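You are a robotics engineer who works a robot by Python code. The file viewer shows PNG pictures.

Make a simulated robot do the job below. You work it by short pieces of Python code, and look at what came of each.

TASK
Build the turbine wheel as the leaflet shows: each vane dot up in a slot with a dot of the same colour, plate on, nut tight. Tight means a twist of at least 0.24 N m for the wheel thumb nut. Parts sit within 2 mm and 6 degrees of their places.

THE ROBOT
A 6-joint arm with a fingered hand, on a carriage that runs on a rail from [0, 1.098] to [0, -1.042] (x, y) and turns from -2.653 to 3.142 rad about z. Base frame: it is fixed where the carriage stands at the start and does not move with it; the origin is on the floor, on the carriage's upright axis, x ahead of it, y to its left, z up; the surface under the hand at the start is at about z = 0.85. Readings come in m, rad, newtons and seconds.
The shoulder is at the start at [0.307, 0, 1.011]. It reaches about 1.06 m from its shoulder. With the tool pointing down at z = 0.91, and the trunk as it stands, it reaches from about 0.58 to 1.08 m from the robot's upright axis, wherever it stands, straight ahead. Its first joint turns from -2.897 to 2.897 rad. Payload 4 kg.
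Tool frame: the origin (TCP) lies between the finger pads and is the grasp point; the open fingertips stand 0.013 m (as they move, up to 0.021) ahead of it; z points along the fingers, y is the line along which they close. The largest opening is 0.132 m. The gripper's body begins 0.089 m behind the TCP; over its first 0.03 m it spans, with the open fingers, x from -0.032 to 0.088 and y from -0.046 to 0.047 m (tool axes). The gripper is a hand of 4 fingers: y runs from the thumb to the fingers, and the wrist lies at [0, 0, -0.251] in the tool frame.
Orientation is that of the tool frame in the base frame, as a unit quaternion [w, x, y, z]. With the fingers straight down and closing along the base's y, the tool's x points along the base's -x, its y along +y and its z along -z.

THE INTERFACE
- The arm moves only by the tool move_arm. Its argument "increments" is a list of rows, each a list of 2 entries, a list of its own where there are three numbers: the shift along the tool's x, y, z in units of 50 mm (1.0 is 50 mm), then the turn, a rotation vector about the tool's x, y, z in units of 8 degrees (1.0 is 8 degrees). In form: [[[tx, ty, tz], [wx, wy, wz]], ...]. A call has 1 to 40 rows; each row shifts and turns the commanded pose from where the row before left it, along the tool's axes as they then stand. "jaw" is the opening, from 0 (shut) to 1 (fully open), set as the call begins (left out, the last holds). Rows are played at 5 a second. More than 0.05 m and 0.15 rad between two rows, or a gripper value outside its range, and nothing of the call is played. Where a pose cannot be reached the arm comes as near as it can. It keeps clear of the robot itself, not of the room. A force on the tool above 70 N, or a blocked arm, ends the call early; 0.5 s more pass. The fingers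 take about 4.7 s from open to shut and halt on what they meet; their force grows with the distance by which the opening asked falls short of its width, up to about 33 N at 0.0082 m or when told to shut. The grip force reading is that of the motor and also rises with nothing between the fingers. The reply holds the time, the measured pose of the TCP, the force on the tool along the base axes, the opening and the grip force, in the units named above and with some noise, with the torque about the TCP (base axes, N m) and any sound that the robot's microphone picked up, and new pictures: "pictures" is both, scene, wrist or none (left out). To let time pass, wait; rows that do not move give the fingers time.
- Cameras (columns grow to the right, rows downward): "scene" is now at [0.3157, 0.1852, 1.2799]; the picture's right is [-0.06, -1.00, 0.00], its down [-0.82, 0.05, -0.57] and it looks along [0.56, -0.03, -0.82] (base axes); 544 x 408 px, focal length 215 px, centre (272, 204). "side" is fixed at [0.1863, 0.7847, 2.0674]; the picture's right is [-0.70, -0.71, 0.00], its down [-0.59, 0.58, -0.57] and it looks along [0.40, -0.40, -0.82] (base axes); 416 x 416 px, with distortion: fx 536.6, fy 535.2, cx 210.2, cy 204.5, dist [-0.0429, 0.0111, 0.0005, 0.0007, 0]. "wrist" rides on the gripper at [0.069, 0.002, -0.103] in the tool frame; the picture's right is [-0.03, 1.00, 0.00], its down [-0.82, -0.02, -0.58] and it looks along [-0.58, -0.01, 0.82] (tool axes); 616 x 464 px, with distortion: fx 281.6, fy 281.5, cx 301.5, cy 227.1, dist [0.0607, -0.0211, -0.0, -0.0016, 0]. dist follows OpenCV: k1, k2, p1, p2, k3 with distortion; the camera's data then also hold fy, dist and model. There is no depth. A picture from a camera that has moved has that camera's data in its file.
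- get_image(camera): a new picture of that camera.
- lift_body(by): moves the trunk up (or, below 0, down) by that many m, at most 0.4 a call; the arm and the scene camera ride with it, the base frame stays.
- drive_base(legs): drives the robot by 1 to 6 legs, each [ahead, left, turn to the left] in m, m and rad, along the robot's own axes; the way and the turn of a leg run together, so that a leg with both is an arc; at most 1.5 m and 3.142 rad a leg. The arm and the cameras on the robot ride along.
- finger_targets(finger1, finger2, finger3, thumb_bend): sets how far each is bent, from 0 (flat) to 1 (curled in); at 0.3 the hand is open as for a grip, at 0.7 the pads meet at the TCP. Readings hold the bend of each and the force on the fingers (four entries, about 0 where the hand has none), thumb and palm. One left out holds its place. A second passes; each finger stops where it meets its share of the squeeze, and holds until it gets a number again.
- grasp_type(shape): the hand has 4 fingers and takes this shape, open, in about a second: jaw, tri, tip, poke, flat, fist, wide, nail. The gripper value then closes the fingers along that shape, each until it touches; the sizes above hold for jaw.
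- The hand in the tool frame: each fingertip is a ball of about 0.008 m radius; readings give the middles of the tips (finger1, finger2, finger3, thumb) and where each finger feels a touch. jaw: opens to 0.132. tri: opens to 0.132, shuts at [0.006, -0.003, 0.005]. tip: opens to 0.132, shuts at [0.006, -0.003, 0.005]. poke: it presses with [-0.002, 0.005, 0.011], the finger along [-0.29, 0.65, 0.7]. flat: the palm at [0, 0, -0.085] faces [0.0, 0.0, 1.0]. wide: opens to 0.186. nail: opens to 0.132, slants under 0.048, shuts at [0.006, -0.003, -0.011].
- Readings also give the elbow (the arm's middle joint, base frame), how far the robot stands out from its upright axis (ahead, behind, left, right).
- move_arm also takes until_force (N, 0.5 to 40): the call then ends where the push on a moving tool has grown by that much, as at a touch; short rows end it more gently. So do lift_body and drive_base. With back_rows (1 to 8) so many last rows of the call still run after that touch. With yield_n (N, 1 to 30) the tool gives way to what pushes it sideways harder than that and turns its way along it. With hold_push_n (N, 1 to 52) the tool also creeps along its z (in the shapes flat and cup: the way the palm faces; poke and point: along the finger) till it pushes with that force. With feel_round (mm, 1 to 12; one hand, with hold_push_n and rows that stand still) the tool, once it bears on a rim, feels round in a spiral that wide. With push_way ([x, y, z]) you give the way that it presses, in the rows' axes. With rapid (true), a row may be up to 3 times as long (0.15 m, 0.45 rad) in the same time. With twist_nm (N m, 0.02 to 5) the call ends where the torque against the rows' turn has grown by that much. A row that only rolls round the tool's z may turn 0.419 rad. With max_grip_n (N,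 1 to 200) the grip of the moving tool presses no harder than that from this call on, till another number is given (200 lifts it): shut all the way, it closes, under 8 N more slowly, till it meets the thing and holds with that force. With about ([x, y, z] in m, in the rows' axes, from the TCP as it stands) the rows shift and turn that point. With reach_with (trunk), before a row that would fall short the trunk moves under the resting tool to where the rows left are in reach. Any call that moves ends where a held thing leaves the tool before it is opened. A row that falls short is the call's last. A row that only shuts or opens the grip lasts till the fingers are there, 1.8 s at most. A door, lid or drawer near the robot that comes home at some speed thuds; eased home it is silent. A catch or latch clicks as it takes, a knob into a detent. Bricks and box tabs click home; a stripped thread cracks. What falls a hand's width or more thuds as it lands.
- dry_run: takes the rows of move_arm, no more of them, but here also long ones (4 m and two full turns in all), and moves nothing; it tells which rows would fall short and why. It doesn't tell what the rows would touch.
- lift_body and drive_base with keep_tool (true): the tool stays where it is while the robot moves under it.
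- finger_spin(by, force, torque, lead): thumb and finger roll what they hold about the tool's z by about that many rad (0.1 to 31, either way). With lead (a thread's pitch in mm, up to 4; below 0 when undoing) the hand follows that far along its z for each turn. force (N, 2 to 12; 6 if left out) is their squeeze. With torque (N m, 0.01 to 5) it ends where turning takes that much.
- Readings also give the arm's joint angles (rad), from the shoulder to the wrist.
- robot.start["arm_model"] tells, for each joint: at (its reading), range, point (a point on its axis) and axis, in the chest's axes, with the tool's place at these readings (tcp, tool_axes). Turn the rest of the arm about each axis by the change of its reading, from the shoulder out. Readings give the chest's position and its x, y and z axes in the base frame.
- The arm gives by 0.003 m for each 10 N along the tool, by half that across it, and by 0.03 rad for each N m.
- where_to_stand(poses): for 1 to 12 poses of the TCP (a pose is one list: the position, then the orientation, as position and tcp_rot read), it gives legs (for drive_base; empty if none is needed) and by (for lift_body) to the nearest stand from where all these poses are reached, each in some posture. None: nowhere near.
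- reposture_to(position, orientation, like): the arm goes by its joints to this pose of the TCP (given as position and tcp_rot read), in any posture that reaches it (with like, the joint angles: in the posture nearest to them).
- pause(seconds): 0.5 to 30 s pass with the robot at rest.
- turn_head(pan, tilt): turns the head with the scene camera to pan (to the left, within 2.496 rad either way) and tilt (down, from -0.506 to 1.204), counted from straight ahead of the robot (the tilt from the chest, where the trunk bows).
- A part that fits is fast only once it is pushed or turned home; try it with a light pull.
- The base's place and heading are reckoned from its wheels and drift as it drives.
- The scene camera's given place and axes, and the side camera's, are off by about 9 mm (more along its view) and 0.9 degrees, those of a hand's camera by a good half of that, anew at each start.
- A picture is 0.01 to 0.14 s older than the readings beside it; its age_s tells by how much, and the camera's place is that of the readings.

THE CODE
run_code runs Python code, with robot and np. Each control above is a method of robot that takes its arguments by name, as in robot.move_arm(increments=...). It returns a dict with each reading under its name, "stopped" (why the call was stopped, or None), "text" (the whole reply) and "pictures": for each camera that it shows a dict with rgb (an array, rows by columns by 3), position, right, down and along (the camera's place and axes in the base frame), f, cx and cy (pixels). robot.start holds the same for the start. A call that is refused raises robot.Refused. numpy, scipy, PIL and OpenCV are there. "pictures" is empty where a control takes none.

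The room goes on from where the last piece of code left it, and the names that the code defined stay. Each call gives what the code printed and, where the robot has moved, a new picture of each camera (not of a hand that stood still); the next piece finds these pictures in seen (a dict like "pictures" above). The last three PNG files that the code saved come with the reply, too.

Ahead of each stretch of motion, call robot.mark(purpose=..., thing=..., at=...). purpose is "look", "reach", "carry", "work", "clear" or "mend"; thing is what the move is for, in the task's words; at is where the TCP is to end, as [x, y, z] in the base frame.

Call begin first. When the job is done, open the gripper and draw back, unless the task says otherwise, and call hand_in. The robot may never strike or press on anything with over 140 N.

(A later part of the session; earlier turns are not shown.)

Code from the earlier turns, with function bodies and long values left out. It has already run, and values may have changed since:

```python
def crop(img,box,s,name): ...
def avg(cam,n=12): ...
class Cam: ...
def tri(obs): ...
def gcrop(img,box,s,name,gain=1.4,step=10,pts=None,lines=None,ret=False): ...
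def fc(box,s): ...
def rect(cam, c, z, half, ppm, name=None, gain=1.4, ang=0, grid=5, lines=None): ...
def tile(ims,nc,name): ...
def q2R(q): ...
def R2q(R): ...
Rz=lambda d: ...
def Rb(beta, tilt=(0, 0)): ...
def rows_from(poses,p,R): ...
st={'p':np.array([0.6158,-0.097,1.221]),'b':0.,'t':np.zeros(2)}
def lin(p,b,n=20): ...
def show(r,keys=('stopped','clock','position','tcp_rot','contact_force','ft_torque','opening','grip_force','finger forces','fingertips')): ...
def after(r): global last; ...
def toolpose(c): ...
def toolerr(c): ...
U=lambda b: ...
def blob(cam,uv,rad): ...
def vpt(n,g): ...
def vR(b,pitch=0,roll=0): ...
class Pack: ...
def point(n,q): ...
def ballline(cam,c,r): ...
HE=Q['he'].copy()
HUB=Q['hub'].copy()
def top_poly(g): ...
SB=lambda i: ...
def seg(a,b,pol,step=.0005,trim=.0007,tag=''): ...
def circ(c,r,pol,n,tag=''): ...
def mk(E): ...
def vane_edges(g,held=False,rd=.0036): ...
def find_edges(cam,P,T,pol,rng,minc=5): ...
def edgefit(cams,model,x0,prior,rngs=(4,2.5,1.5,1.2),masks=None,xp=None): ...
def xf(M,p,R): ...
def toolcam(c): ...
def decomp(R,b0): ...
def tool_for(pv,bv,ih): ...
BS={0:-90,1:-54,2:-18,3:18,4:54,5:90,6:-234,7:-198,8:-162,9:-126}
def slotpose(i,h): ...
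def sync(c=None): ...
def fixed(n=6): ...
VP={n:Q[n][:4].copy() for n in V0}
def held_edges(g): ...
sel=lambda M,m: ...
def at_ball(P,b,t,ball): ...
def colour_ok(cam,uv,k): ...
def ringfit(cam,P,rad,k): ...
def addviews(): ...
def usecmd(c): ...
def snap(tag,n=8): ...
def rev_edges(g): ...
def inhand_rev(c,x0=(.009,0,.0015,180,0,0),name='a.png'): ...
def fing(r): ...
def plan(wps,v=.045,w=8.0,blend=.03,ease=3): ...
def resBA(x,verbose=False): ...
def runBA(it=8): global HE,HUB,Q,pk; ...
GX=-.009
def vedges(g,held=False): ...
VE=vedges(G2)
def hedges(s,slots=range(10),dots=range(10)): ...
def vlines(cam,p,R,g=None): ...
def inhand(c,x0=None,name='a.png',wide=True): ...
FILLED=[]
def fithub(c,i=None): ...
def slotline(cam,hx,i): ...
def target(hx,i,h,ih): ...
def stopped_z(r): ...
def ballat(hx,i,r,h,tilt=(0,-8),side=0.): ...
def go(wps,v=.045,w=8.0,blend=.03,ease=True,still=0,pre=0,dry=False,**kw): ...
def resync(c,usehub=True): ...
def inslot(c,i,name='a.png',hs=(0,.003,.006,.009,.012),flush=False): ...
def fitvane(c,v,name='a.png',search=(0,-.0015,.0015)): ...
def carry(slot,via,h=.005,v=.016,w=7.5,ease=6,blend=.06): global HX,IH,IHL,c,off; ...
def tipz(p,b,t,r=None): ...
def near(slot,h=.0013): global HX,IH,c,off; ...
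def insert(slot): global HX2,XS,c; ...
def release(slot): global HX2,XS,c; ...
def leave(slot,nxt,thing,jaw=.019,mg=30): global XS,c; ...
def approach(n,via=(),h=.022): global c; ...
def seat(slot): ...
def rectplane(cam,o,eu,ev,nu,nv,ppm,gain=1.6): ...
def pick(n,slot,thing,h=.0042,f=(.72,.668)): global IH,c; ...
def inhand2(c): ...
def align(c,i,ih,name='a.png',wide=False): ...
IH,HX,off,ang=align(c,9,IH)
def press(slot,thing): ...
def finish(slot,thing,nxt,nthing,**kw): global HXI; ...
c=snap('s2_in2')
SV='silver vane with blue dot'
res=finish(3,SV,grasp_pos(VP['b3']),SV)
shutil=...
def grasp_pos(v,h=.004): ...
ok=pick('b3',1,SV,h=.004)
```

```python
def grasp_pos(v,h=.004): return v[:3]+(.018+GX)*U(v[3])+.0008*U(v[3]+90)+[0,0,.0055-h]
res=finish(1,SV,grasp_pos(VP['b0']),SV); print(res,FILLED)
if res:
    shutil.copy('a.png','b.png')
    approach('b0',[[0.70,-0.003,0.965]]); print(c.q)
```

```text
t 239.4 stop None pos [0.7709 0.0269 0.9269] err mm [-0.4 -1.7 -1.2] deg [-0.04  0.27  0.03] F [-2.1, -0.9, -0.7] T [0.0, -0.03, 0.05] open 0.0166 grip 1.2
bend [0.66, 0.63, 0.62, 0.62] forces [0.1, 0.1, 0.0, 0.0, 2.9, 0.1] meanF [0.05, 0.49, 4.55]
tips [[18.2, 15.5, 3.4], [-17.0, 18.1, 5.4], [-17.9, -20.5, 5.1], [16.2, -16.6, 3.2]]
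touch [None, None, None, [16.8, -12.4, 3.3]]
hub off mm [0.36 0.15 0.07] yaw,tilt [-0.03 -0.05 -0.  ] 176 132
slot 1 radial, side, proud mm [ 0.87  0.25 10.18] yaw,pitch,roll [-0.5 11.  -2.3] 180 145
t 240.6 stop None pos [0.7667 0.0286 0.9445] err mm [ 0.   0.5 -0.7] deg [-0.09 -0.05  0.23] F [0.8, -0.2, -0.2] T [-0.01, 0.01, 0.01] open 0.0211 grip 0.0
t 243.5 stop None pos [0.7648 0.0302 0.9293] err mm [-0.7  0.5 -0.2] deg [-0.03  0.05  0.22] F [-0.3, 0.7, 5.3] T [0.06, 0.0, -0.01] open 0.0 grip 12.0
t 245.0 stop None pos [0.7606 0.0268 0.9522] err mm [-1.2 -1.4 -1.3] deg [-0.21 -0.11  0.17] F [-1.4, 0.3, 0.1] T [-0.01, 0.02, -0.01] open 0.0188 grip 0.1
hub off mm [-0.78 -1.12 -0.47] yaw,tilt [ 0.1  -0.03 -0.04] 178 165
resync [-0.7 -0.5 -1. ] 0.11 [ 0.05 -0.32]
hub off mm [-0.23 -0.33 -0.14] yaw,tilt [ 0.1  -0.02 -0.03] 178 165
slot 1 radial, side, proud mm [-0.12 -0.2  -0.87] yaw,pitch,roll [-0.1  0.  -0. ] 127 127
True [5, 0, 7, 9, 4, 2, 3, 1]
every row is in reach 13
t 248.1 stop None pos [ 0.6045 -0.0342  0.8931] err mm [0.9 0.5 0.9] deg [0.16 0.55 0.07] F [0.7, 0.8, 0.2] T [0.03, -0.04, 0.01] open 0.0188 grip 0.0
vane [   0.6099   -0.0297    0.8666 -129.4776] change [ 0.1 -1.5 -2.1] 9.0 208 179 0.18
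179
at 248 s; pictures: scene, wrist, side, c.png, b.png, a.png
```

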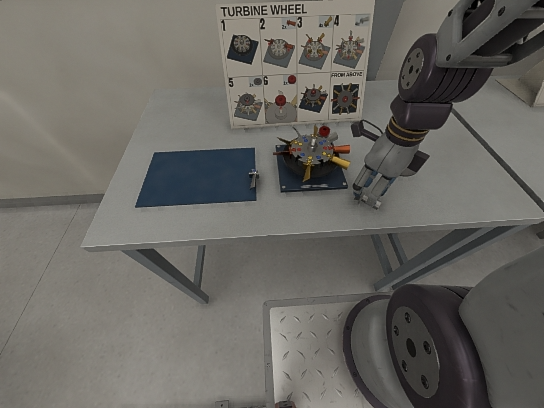

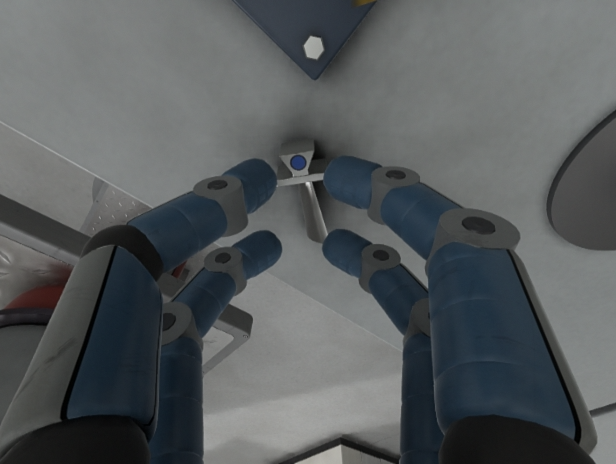

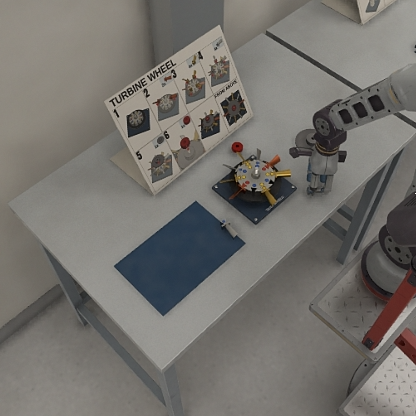

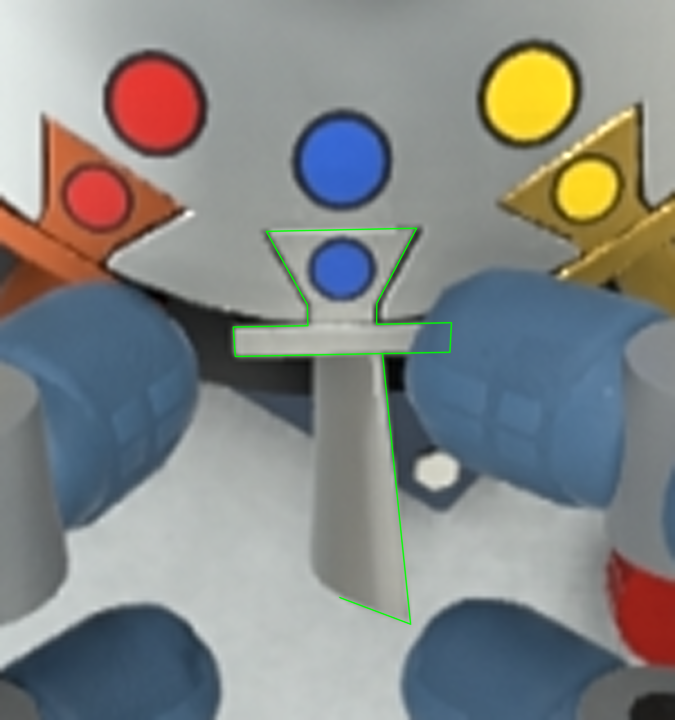

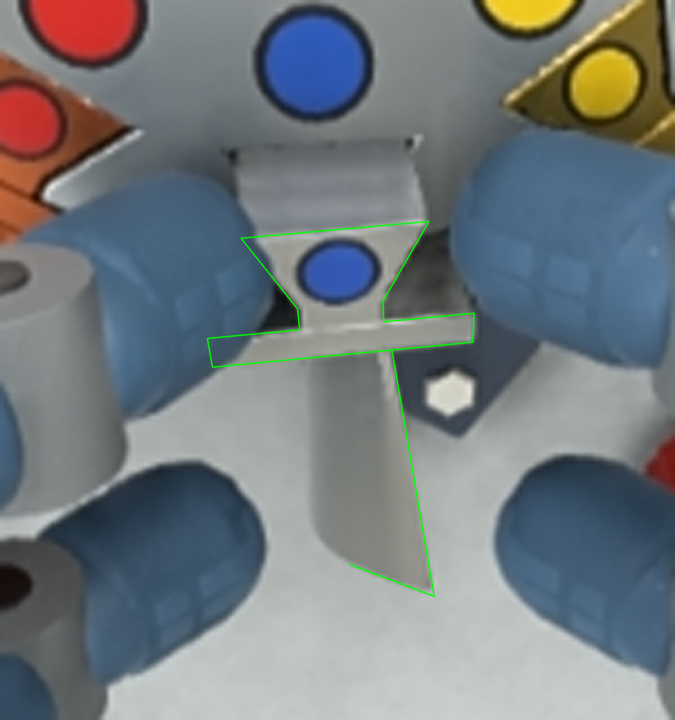

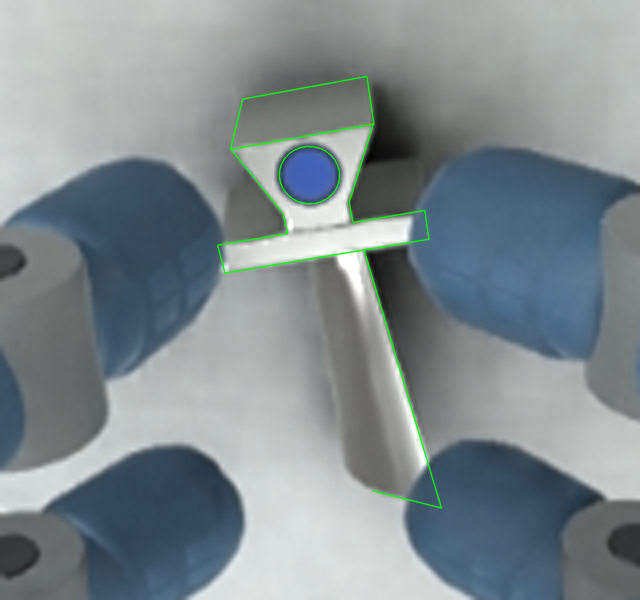

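```python
VP['b0'][2]+=.0004
ok=pick('b0',8,SV,h=.004); print(ok,IH)
if ok:
    T=target(HUB,8,.005,IH); print(T)
    carry(8,[[st['p'][0]+.003,st['p'][1]+.008,0.955],[T[0][0]-.004,T[0][1]-.005,0.963]],blend=.04,v=.014,ease=5)
```

```text
t 249.1 stop None pos [ 0.6034 -0.0372  0.8685] err mm [-1.4 -0.1  0. ] deg [0.01 0.51 0.4 ] F [0.5, -0.6, 0.0] T [-0.01, 0.03, 0.01] open 0.0188 grip 0.1
pose differs (array([ 0.15, -0.49,  0.65]), array([0.12, 0.53, 0.26]))
vane [   0.6099   -0.0302    0.8673 -129.6284] change [-0.  -0.5  0.3] -0.2 248 202 0.19
t 250.3 stop None pos [ 0.6032 -0.0374  0.8687] err mm [-1.6 -0.3  0.2] deg [0.16 0.46 0.15] F [0.6, 0.1, -0.4] T [-0.02, 0.02, 0.02] open 0.0092 grip 12.1
bend [0.7, 0.63, 0.62, 0.65] forces [11.3, 0.1, 0.0, 0.1, 11.7, 0.0] meanF [-0.03, -0.2, 0.39]
tips [[17.9, 7.5, 5.2], [-17.4, 19.7, 5.3], [-17.7, -21.5, 5.3], [19.3, -15.7, 4.9]]
touch [[20.6, 3.3, 5.0], None, None, [19.9, -12.3, 5.9]]
pose differs (array([-0.01, -0.7 ,  0.82]), array([0.13, 0.51, 0.16]))
in hand mm [-9.57 -4.77 -0.76] yaw,pitch,roll [-1.14  0.59  1.57] n 186 163 0.11
t 251.6 stop None pos [ 0.6039 -0.0365  0.8878] err mm [-0.9  0.6  1.3] deg [0.21 0.35 0.15] F [0.6, -1.0, -0.4] T [0.02, -0.02, 0.0] open 0.0092 grip 11.2
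bend [0.7, 0.63, 0.62, 0.65] forces [11.3, 0.0, 0.0, 0.0, 11.7, 0.0] meanF None
tips [[17.9, 7.5, 5.2], [-17.4, 19.7, 5.3], [-17.7, -21.5, 5.3], [19.3, -15.7, 4.9]]
touch [[19.7, 4.0, 3.7], None, None, [19.9, -12.3, 4.2]]
in hand mm [-8.94 -4.64 -1.92] yaw,pitch,roll [-1.21  1.68  0.01] n 166 139 0.17
grip depth mm 3.4
True [-0.0089 -0.0046 -0.0019 -1.2107  1.6829  0.0135]
(array([0.6719, 0.0535, 0.9381]), np.float64(-160.73909881893755), array([ 0.049 , -1.6822]))
every row is in reach 17
t 255.4 stop None pos [0.6717 0.0541 0.9393] err mm [-0.2  0.6  1.2] deg [ 0.24 -0.02  0.19] F [0.9, -0.2, -0.7] T [0.03, 0.0, -0.01] open 0.0092 grip 11.0
bend [0.7, 0.63, 0.62, 0.65] forces [11.1, 0.0, 0.0, 0.0, 11.8, 0.0] meanF None
tips [[17.9, 7.5, 5.2], [-17.4, 19.7, 5.3], [-17.7, -21.5, 5.3], [19.3, -15.7, 4.9]]
touch [[19.4, 2.7, 3.7], None, None, [20.5, -12.4, 5.8]]
in hand mm [-9.14 -4.64 -1.85] ypr [-1.34  2.62 -0.08] n 155 101 {'dot': 0.09, 'bot': 0.12, 'btip': -0.81, 'back': -0.02}
hub off mm [-0.68 -0.7  -1.96] yaw,tilt [-0.08 -0.11  0.06] 202 189
root bottom against slot: radial, side, height mm [-1.36 -0.36  7.26] yaw,pitch,roll [ 0.01  0.81 -0.07]
at 255 s; pictures: scene, wrist, side, b.png, a.png
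```

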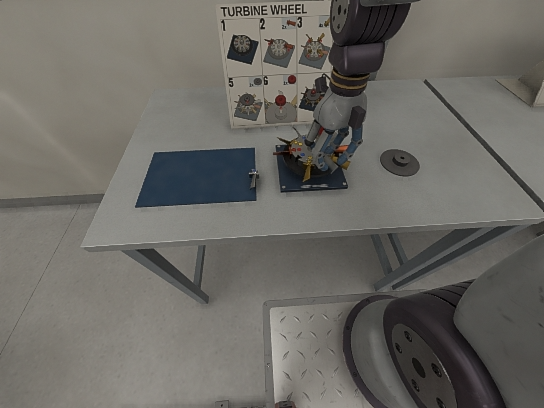

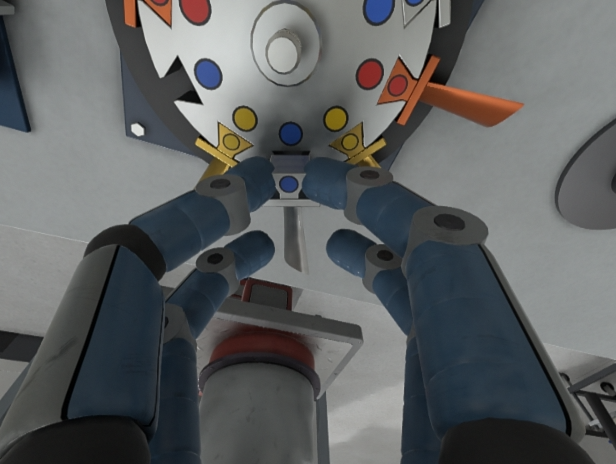

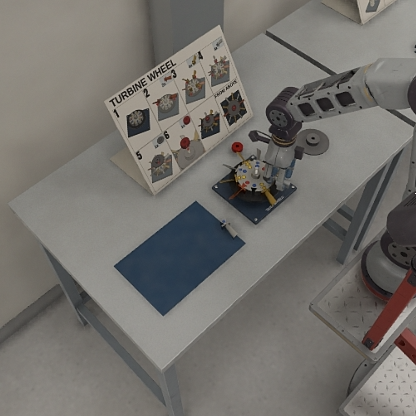

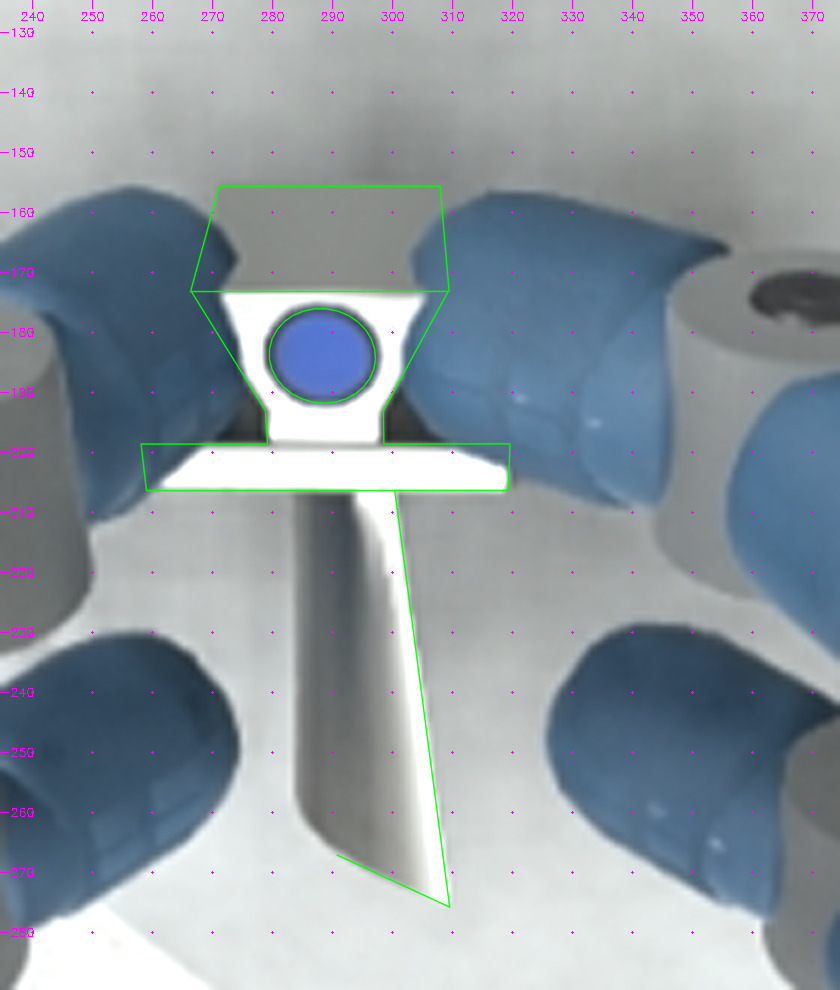

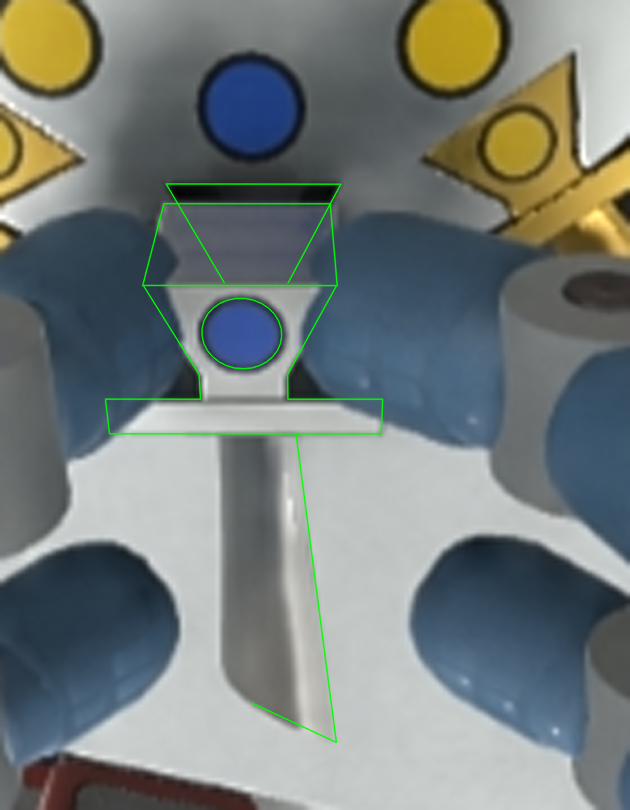

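```python
c=snap('s8_hover2',6)
x=inhand(c,IH,name='b.png')
x=inhand(c,IH+[-.0003,0,.0008,0,-.5,0],name=None)
```

```text
in hand mm [-9.86 -4.52 -0.18] yaw,pitch,roll [-1.47  2.66 -0.13] n 182 170 0.13
in hand mm [-9.86 -4.52 -0.18] yaw,pitch,roll [-1.46  2.66 -0.09] n 182 170 0.13
at 255 s; pictures: b.png
```

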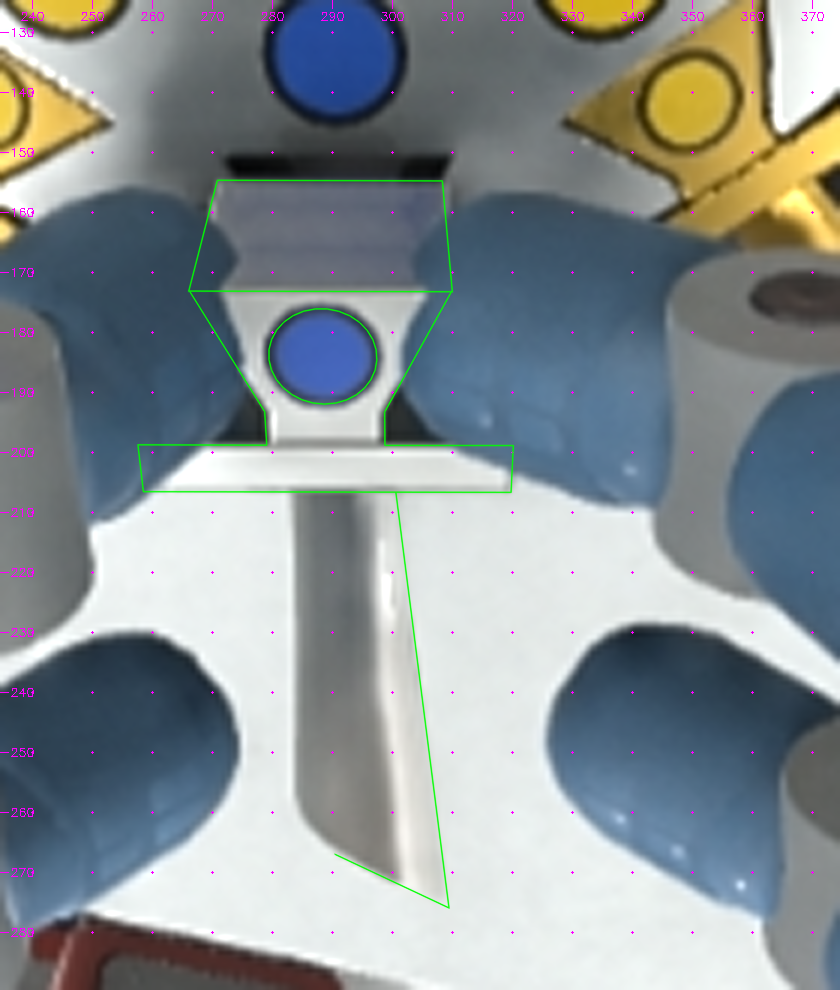

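```python
IHL=(IH+x)/2; print(IHL)
IH,HX,off,ang=align(c,8,IHL,name=None)
print(seat(8))
```

```text
[-0.0095 -0.0046 -0.001  -1.3969  2.6396 -0.0867]
in hand mm [-9.54 -4.6  -0.92] ypr [-1.53  2.59 -0.11] n 155 122 {'dot': -0.01, 'bot': 0.02, 'btip': -0.1, 'back': 0.02}
hub off mm [-0.69 -0.7  -1.96] yaw,tilt [-0.09 -0.12  0.06] 201 188
root bottom against slot: radial, side, height mm [-1.78 -0.3   8.18] yaw,pitch,roll [-0.18  0.78 -0.1 ]
t 256.3 stop None pos [0.671  0.0524 0.9328] err mm [ 0.5 -0.3  1.2] deg [ 0.01  0.09 -0.1 ] F [-0.5, -0.2, 0.5] T [-0.03, 0.0, 0.01] open 0.0092 grip 11.1
in hand mm [-9.49 -4.57 -0.92] ypr [-1.53  2.54  0.19] n 156 137 {'dot': 0.0, 'bot': 0.03, 'btip': 0.0, 'back': 0.01}
hub off mm [-1.12 -0.31 -1.56] yaw,tilt [ 0.05 -0.09  0.19] 195 157
root bottom against slot: radial, side, height mm [-0.08  0.51  1.01] yaw,pitch,roll [-0.13 -0.21  0.46]
planned depth 4.042995526757605
t 257.9 stop stopped in row 4: the force on the tool changed by as much as was asked; the commanded pose now lies on the row's line, as far along as the tool got pos [0.6711 0.0537 0.9291] err mm [1.  0.6 0. ] deg [ 0.29 -0.21  0.02] F [1.4, 2.2, 4.2] T [0.18, -0.1, -0.12] open 0.0098 grip 12.4
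bend [0.71, 0.63, 0.62, 0.67] forces [7.8, 0.0, 0.1, 0.0, 16.0, 0.1] meanF None
tips [[17.6, 7.2, 3.2], [-17.4, 19.7, 5.3], [-17.7, -21.5, 5.3], [16.6, -17.1, 7.0]]
touch [[20.5, 2.8, 4.2], None, None, [19.3, -15.5, 10.1]]
hub off mm [-1.57 -0.7  -1.36] yaw,tilt [ 0.03 -0.03  0.05] 188 156
slot 8 radial, side, proud mm [ 0.71 -0.58 13.52] yaw,pitch,roll [2.4 1.4 2.4] 168 145
True
at 258 s; pictures: scene, wrist, side, b.png, a.png
```

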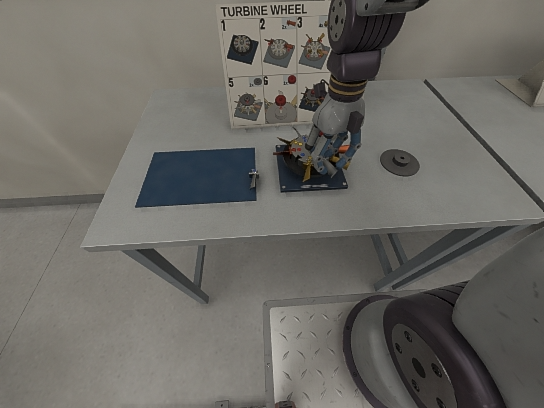

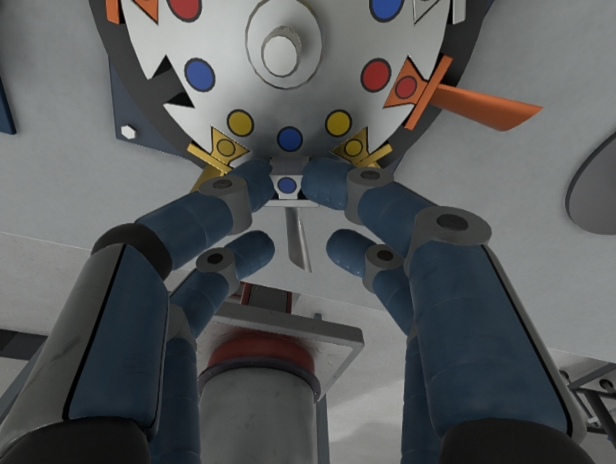

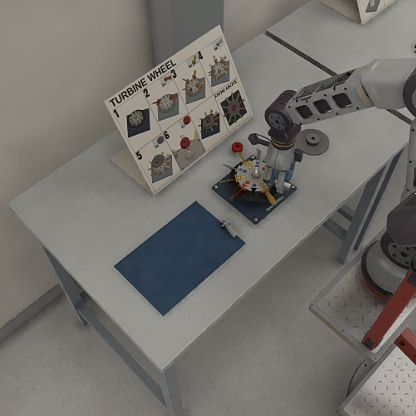

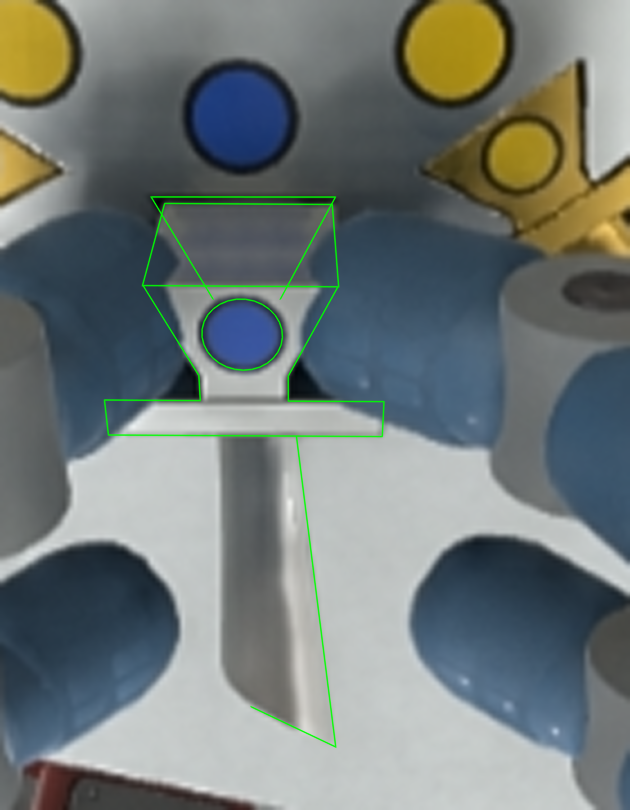

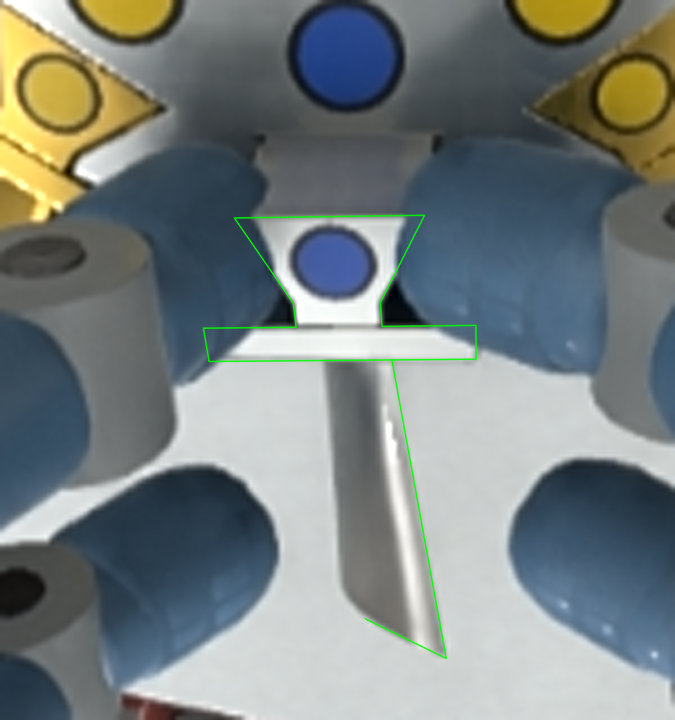

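```python
res=finish(8,SV,grasp_pos(VP['b2']),SV); print(res,FILLED)
```

```text
t 259.2 stop None pos [0.6703 0.0549 0.9286] err mm [ 0.2  1.8 -0.5] deg [0.23 0.13 0.02] F [-1.2, 2.8, 1.4] T [0.02, -0.03, 0.08] open 0.0149 grip 3.0
bend [0.67, 0.63, 0.62, 0.64] forces [1.3, 0.1, 0.0, 0.0, 4.2, 0.0] meanF [0.03, 0.77, 1.35]
tips [[17.6, 13.0, 5.0], [-17.4, 19.7, 5.3], [-17.7, -21.5, 5.3], [18.6, -17.2, 5.4]]
touch [[21.9, 8.8, 9.9], None, None, [21.8, -10.7, 5.1]]
hub off mm [-0.5  -0.74  0.09] yaw,tilt [-0.09 -0.07  0.14] 184 155
slot 8 radial, side, proud mm [ 0.85  0.19 13.65] yaw,pitch,roll [-2.2 16.5 -7.3] 204 181
None [5, 0, 7, 9, 4, 2, 3, 1]
at 259 s; pictures: scene, wrist, side, a.png
```

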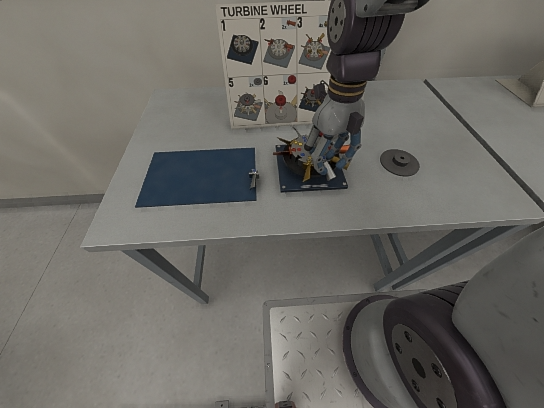

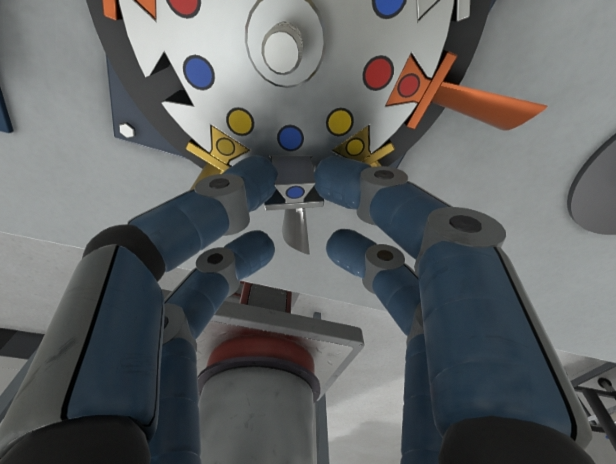

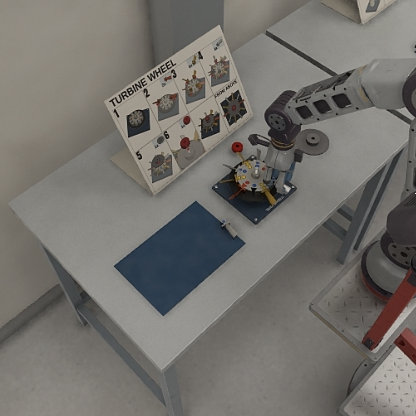

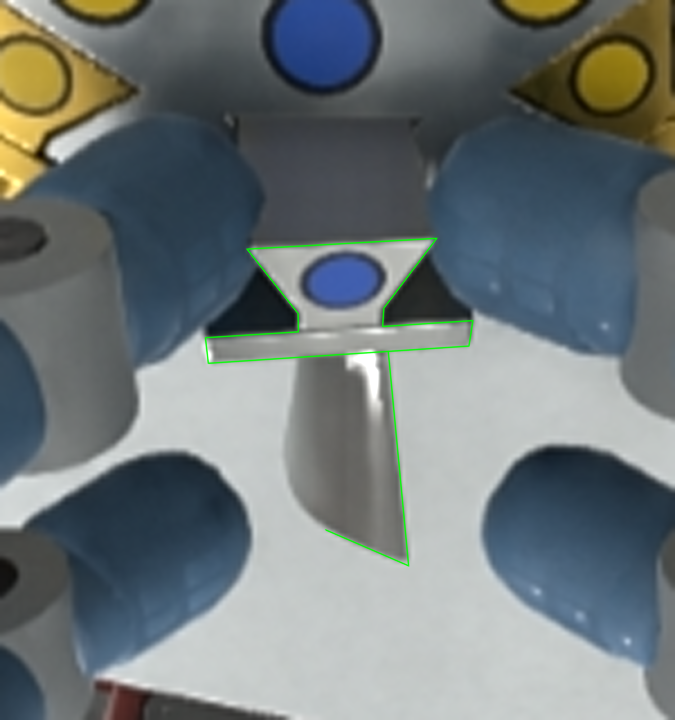

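```python
r=after(robot.finger_targets(finger1=.645,thumb_bend=.595)); fing(r)
c=snap('s8_rel2'); XS,HX2=inslot(c,8,hs=(0,.004,.008,.011,.013))
```

```text
t 260.6 stop None pos [0.6697 0.0511 0.9286] err mm [-0.4 -2.  -0.5] deg [ 0.12  0.11 -0.09] F [-0.3, -0.9, 0.5] T [0.01, 0.01, -0.01] open 0.0215 grip 0.5
bend [0.69, 0.63, 0.62, 0.58] forces [1.2, 0.0, 0.1, 0.0, 0.1, 0.1] meanF [-0.07, 0.02, 1.11]
tips [[17.7, 10.5, 5.0], [-17.4, 19.7, 5.3], [-17.7, -21.5, 5.3], [20.5, -27.1, 5.0]]
touch [[21.3, 4.0, 6.0], None, None, None]
hub off mm [-0.94  0.23  0.58] yaw,tilt [0.01 0.01 0.17] 192 162
slot 8 radial, side, proud mm [-0.07 -0.04 14.59] yaw,pitch,roll [ 1.7 18.8  4.1] 204 169
at 261 s; pictures: scene, wrist, side, a.png
```

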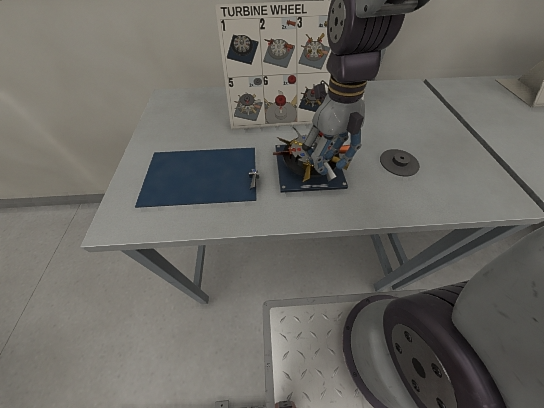

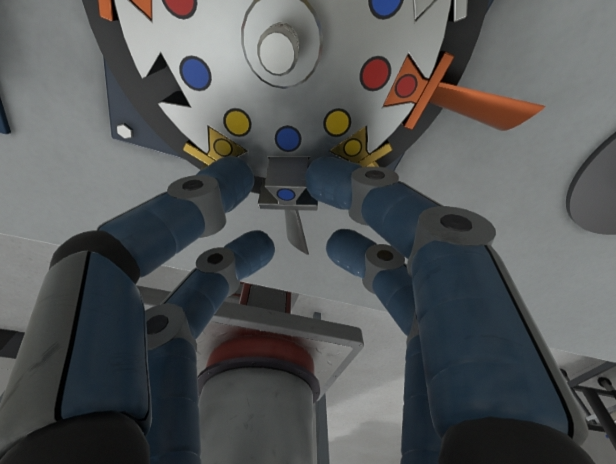

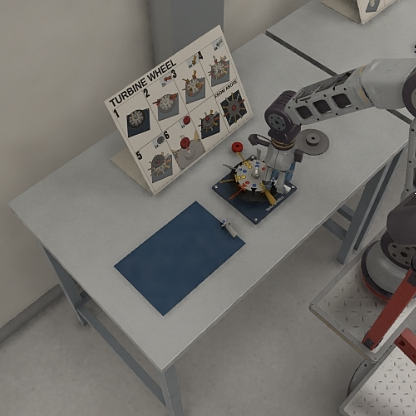

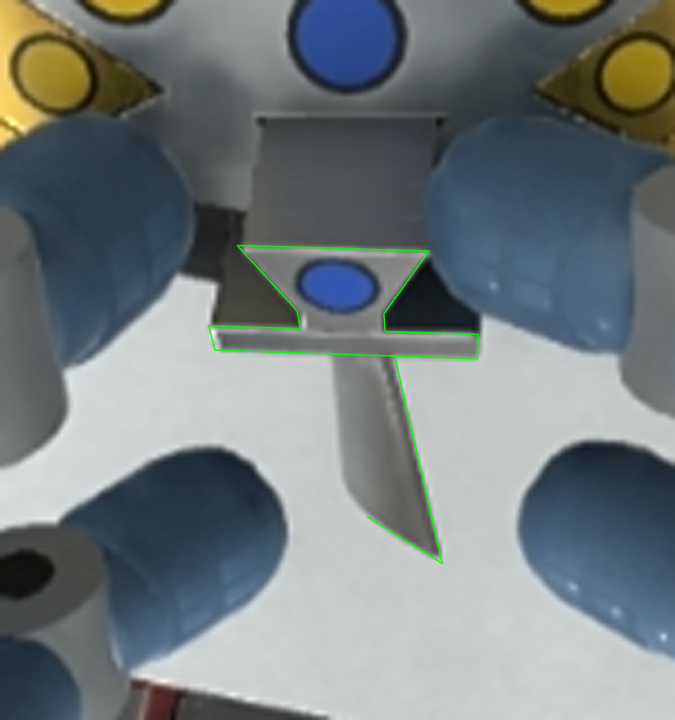

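```python
hx=HX2.copy(); hx[:3]=(HX2[:3]+HXI[:3])/2
robot.mark(purpose='work',thing=SV,at=[float(a) for a in ballat(hx,8,.0425,0)[0]])
sy=U(BS[8]+90); p0=st['p'].copy()
top=XS[2]+.0045*np.sin(np.radians(XS[4]))+.0005; rr=.0438+XS[2]*np.sin(np.radians(XS[4]))
B=ballat(hx,8,rr,top+.003); print(B,p0,(B[0]-p0)@sy,(B[0]-p0)@U(BS[8]))
r=go([(p0+.0035*sy+[0,0,.0006],st['b']),(p0+.0035*sy+[0,0,.012],st['b']),B],v=.005,ease=3,blend=.003); fing(r)
c=snap('s8_up'); XS,HX2=inslot(c,8,hs=(0,.004,.008,.011,.013,.015))
```

```text
(array([0.6669, 0.0572, 0.9485]), np.float64(-161.99011775737827), array([ 0., -8.])) [0.6701 0.0531 0.9291] -0.0048522971929096295 0.0017289295557508504
t 262.5 stop None pos [0.6668 0.0563 0.9467] err mm [-0.1 -0.9 -1.8] deg [ 0.18  0.16 -0.25] F [0.2, 0.2, -0.7] T [-0.02, -0.01, -0.01] open 0.029 grip 0.0
bend [0.64, 0.63, 0.62, 0.58] forces [0.1, 0.1, 0.0, 0.0, 0.0, 0.1] meanF None
tips [[17.7, 17.9, 6.1], [-17.4, 19.7, 5.3], [-17.7, -21.5, 5.3], [19.6, -26.1, 4.9]]
touch []
hub off mm [-1.34  0.73  0.55] yaw,tilt [ 0.23 -0.13  0.06] 174 162
slot 8 radial, side, proud mm [ 0.09 -0.06 14.43] yaw,pitch,roll [ 1.2 19.5  3.1] 204 162
at 263 s; pictures: scene, wrist, side, a.png
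```

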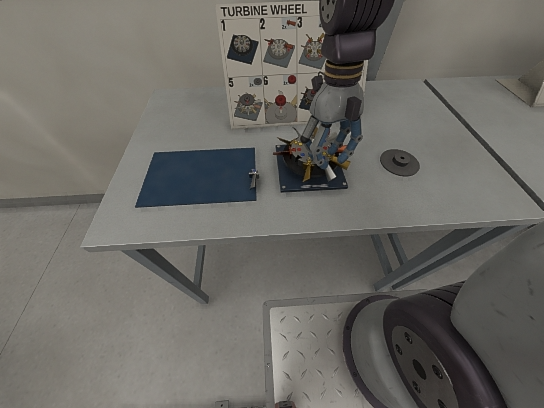

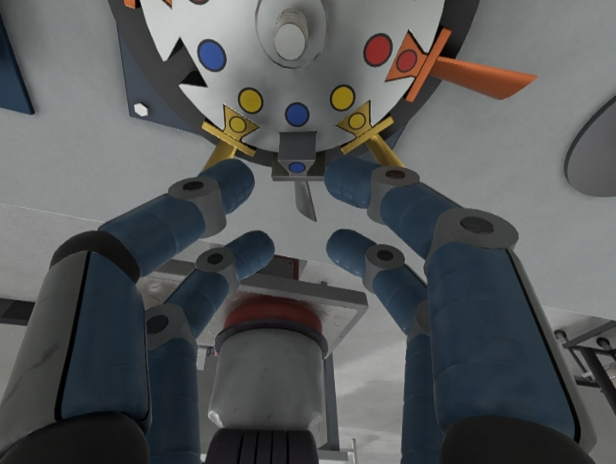

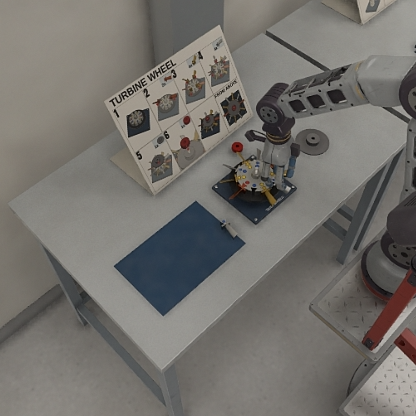

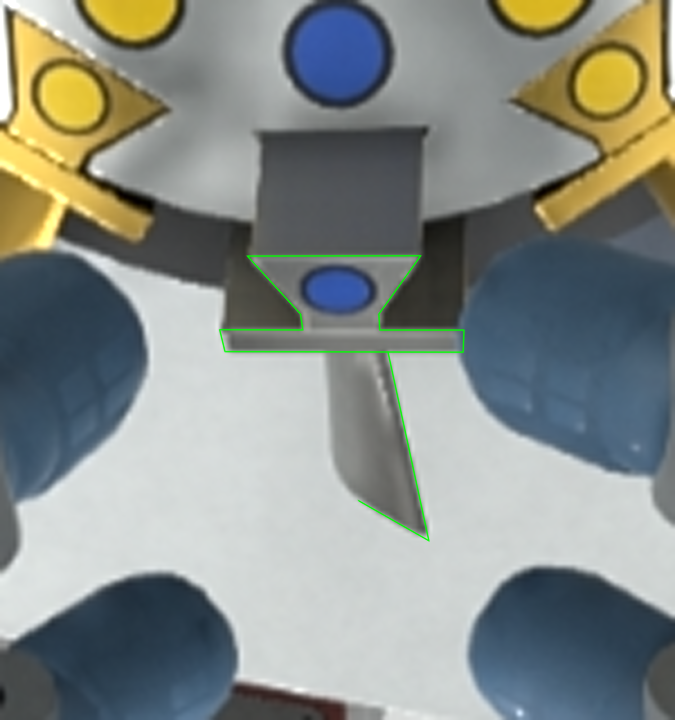

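```python
hx[:3]=(hx[:3]+HX2[:3])/2
r=go([ballat(hx,8,.0487,.0138),ballat(hx,8,.0452,.011),ballat(hx,8,.0428,.005),ballat(hx,8,.0425,-.0002)],v=.0035,ease=2,blend=.002,pre=5,jaw=0,max_grip_n=12,until_force=12); fing(r)
c=snap('s8_pressed'); print(tipz(st['p'],st['b'],st['t'])-hx[2])
if not r['stopped']:
    leave(8,grasp_pos(VP['b2']),SV); print(FILLED)
```

```text
t 266.6 stop None pos [0.6719 0.06   0.9295] err mm [-0.7  0.5  0.3] deg [ 0.2   0.04 -0.27] F [0.1, -0.5, 3.0] T [0.03, -0.06, 0.02] open 0.0001 grip 11.7
bend [0.72, 0.71, 0.71, 0.69] forces [0.1, 0.0, 0.0, 0.0, 0.0, 0.0] meanF None
tips [[17.9, 4.1, 4.4], [-18.0, 4.8, 4.4], [-19.0, -5.6, 4.6], [17.4, -7.2, 3.9]]
touch []
0.0004080781513409182
t 268.1 stop None pos [0.6732 0.0621 0.9518] err mm [ 0.2 -1.4 -1.4] deg [ 0.16  0.51 -0.05] F [1.2, -0.3, -0.4] T [0.05, 0.0, 0.01] open 0.0188 grip 0.0
hub off mm [-1.09 -0.16 -0.03] yaw,tilt [ 0.16 -0.05  0.12] 193 187
resync [ 0.6 -0.3 -1.2] -0.08 [ 0.24 -0.44]
hub off mm [-0.33 -0.05 -0.01] yaw,tilt [ 0.16 -0.05  0.12] 193 186
slot 8 radial, side, proud mm [ 0.32 -0.14 -1.68] yaw,pitch,roll [-0.8  0.  -0.5] 127 111
[5, 0, 7, 9, 4, 2, 3, 1, 8]
at 268 s; pictures: scene, wrist, side, c.png
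```

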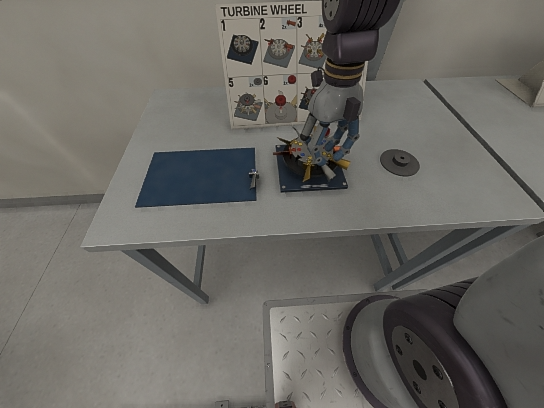

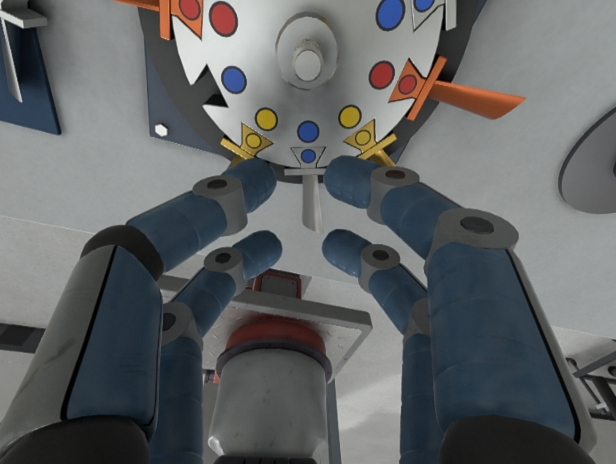

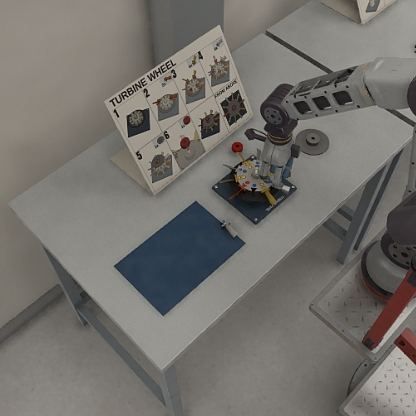

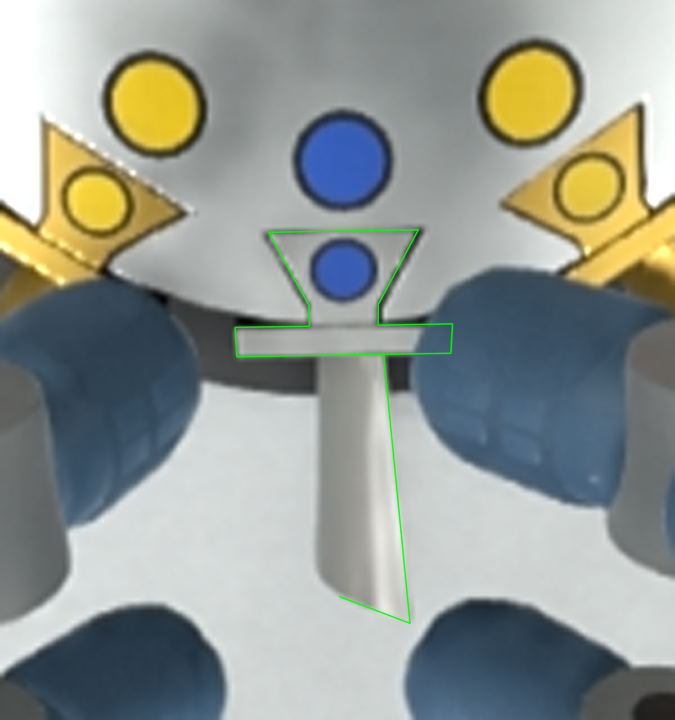

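```python
approach('b2',[[0.676,0.14,0.96]]); print(c.q)
v=VP['b2']; cam=c.adj(HE)
x,inf=edgefit([cam],lambda x:xf(VE,x[:3],vR(*x[3:])),np.r_[v,0,0],[.003,.003,.001,5,5,8],rngs=(5,3.5,2.5,1.5,1.2)); print(x,inf['n'],inf['inl'],inf['med'])
```

```text
every row is in reach 7
t 270.0 stop None pos [0.6867 0.2268 0.8965] err mm [-0.7  0.2  0. ] deg [-0.13 -0.22 -0.06] F [-0.4, 0.2, -0.5] T [-0.04, 0.0, 0.03] open 0.0188 grip 0.1
vane [   0.697     0.2253    0.8715 -190.3528] change [ 0.6 -0.6 -1.5] -1.1 235 208 0.12
208
[   0.697     0.2253    0.8715 -190.3234    0.0928    0.563 ] 234 206 0.17368342088545233
at 270 s; pictures: scene, wrist, side, a.png
```

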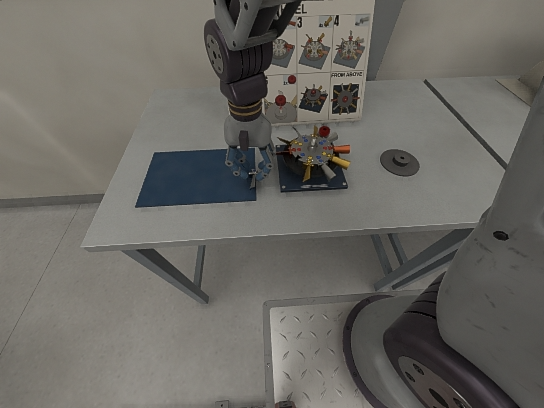

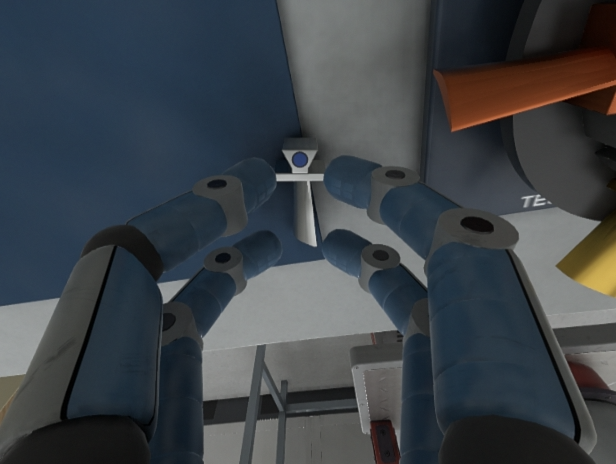

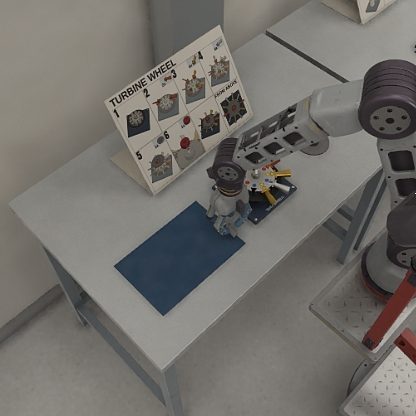

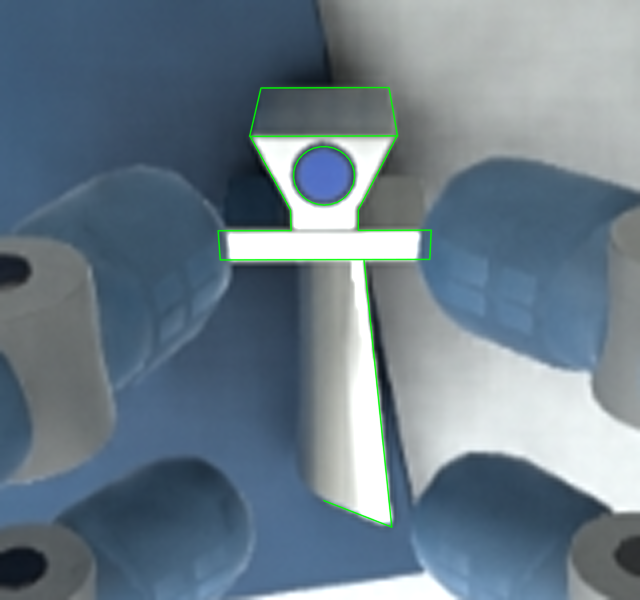

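```python
ok=pick('b2',6,SV,h=.0031); print(ok,IH)
```

```text
t 271.1 stop None pos [0.6878 0.2269 0.8753] err mm [-0.2  0.8  1.4] deg [ 0.1  -0.12  0.25] F [0.1, 0.4, -0.2] T [-0.01, -0.01, 0.01] open 0.0188 grip 0.0
vane [   0.6971    0.2257    0.8709 -190.6515] change [ 0.1  0.4 -0.6] -0.3 253 206 0.12
t 272.1 stop None pos [0.6878 0.2269 0.8749] err mm [-0.2  0.8  1. ] deg [ 0.1  -0.12  0.25] F [0.6, -0.7, -0.2] T [0.04, 0.0, -0.02] open 0.0091 grip 10.8
bend [0.71, 0.63, 0.62, 0.65] forces [11.0, 0.0, 0.0, 0.1, 11.1, 0.0] meanF [0.1, -0.43, 0.33]
tips [[17.6, 7.2, 3.3], [-17.4, 19.1, 4.8], [-18.4, -21.6, 5.0], [18.0, -17.0, 6.5]]
touch [[20.0, 2.2, 4.3], None, None, [19.9, -12.6, 4.9]]
in hand mm [-9.61 -5.84 -0.79] yaw,pitch,roll [ 0.75 -0.55  9.17] n 186 164 0.1
t 273.7 stop None pos [0.6875 0.2256 0.8917] err mm [-0.5 -0.5 -0.2] deg [ 0.1  -0.12  0.25] F [-0.5, 0.3, 0.0] T [-0.02, 0.01, 0.0] open 0.0089 grip 11.9
bend [0.71, 0.63, 0.62, 0.64] forces [11.7, 0.0, 0.0, 0.0, 11.8, 0.0] meanF None
tips [[17.6, 7.2, 3.3], [-17.4, 19.1, 4.8], [-18.4, -21.6, 5.0], [18.1, -17.0, 4.3]]
touch [[19.7, 3.1, 3.9], None, None, [20.1, -13.5, 5.2]]
in hand mm [-9.4  -5.27 -1.3 ] yaw,pitch,roll [0.58 0.57 6.71] n 170 155 0.1
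grip depth mm 2.6
True [-0.0094 -0.0053 -0.0013  0.5792  0.5669  6.7104]
at 274 s; pictures: scene, wrist, side, b.png
```

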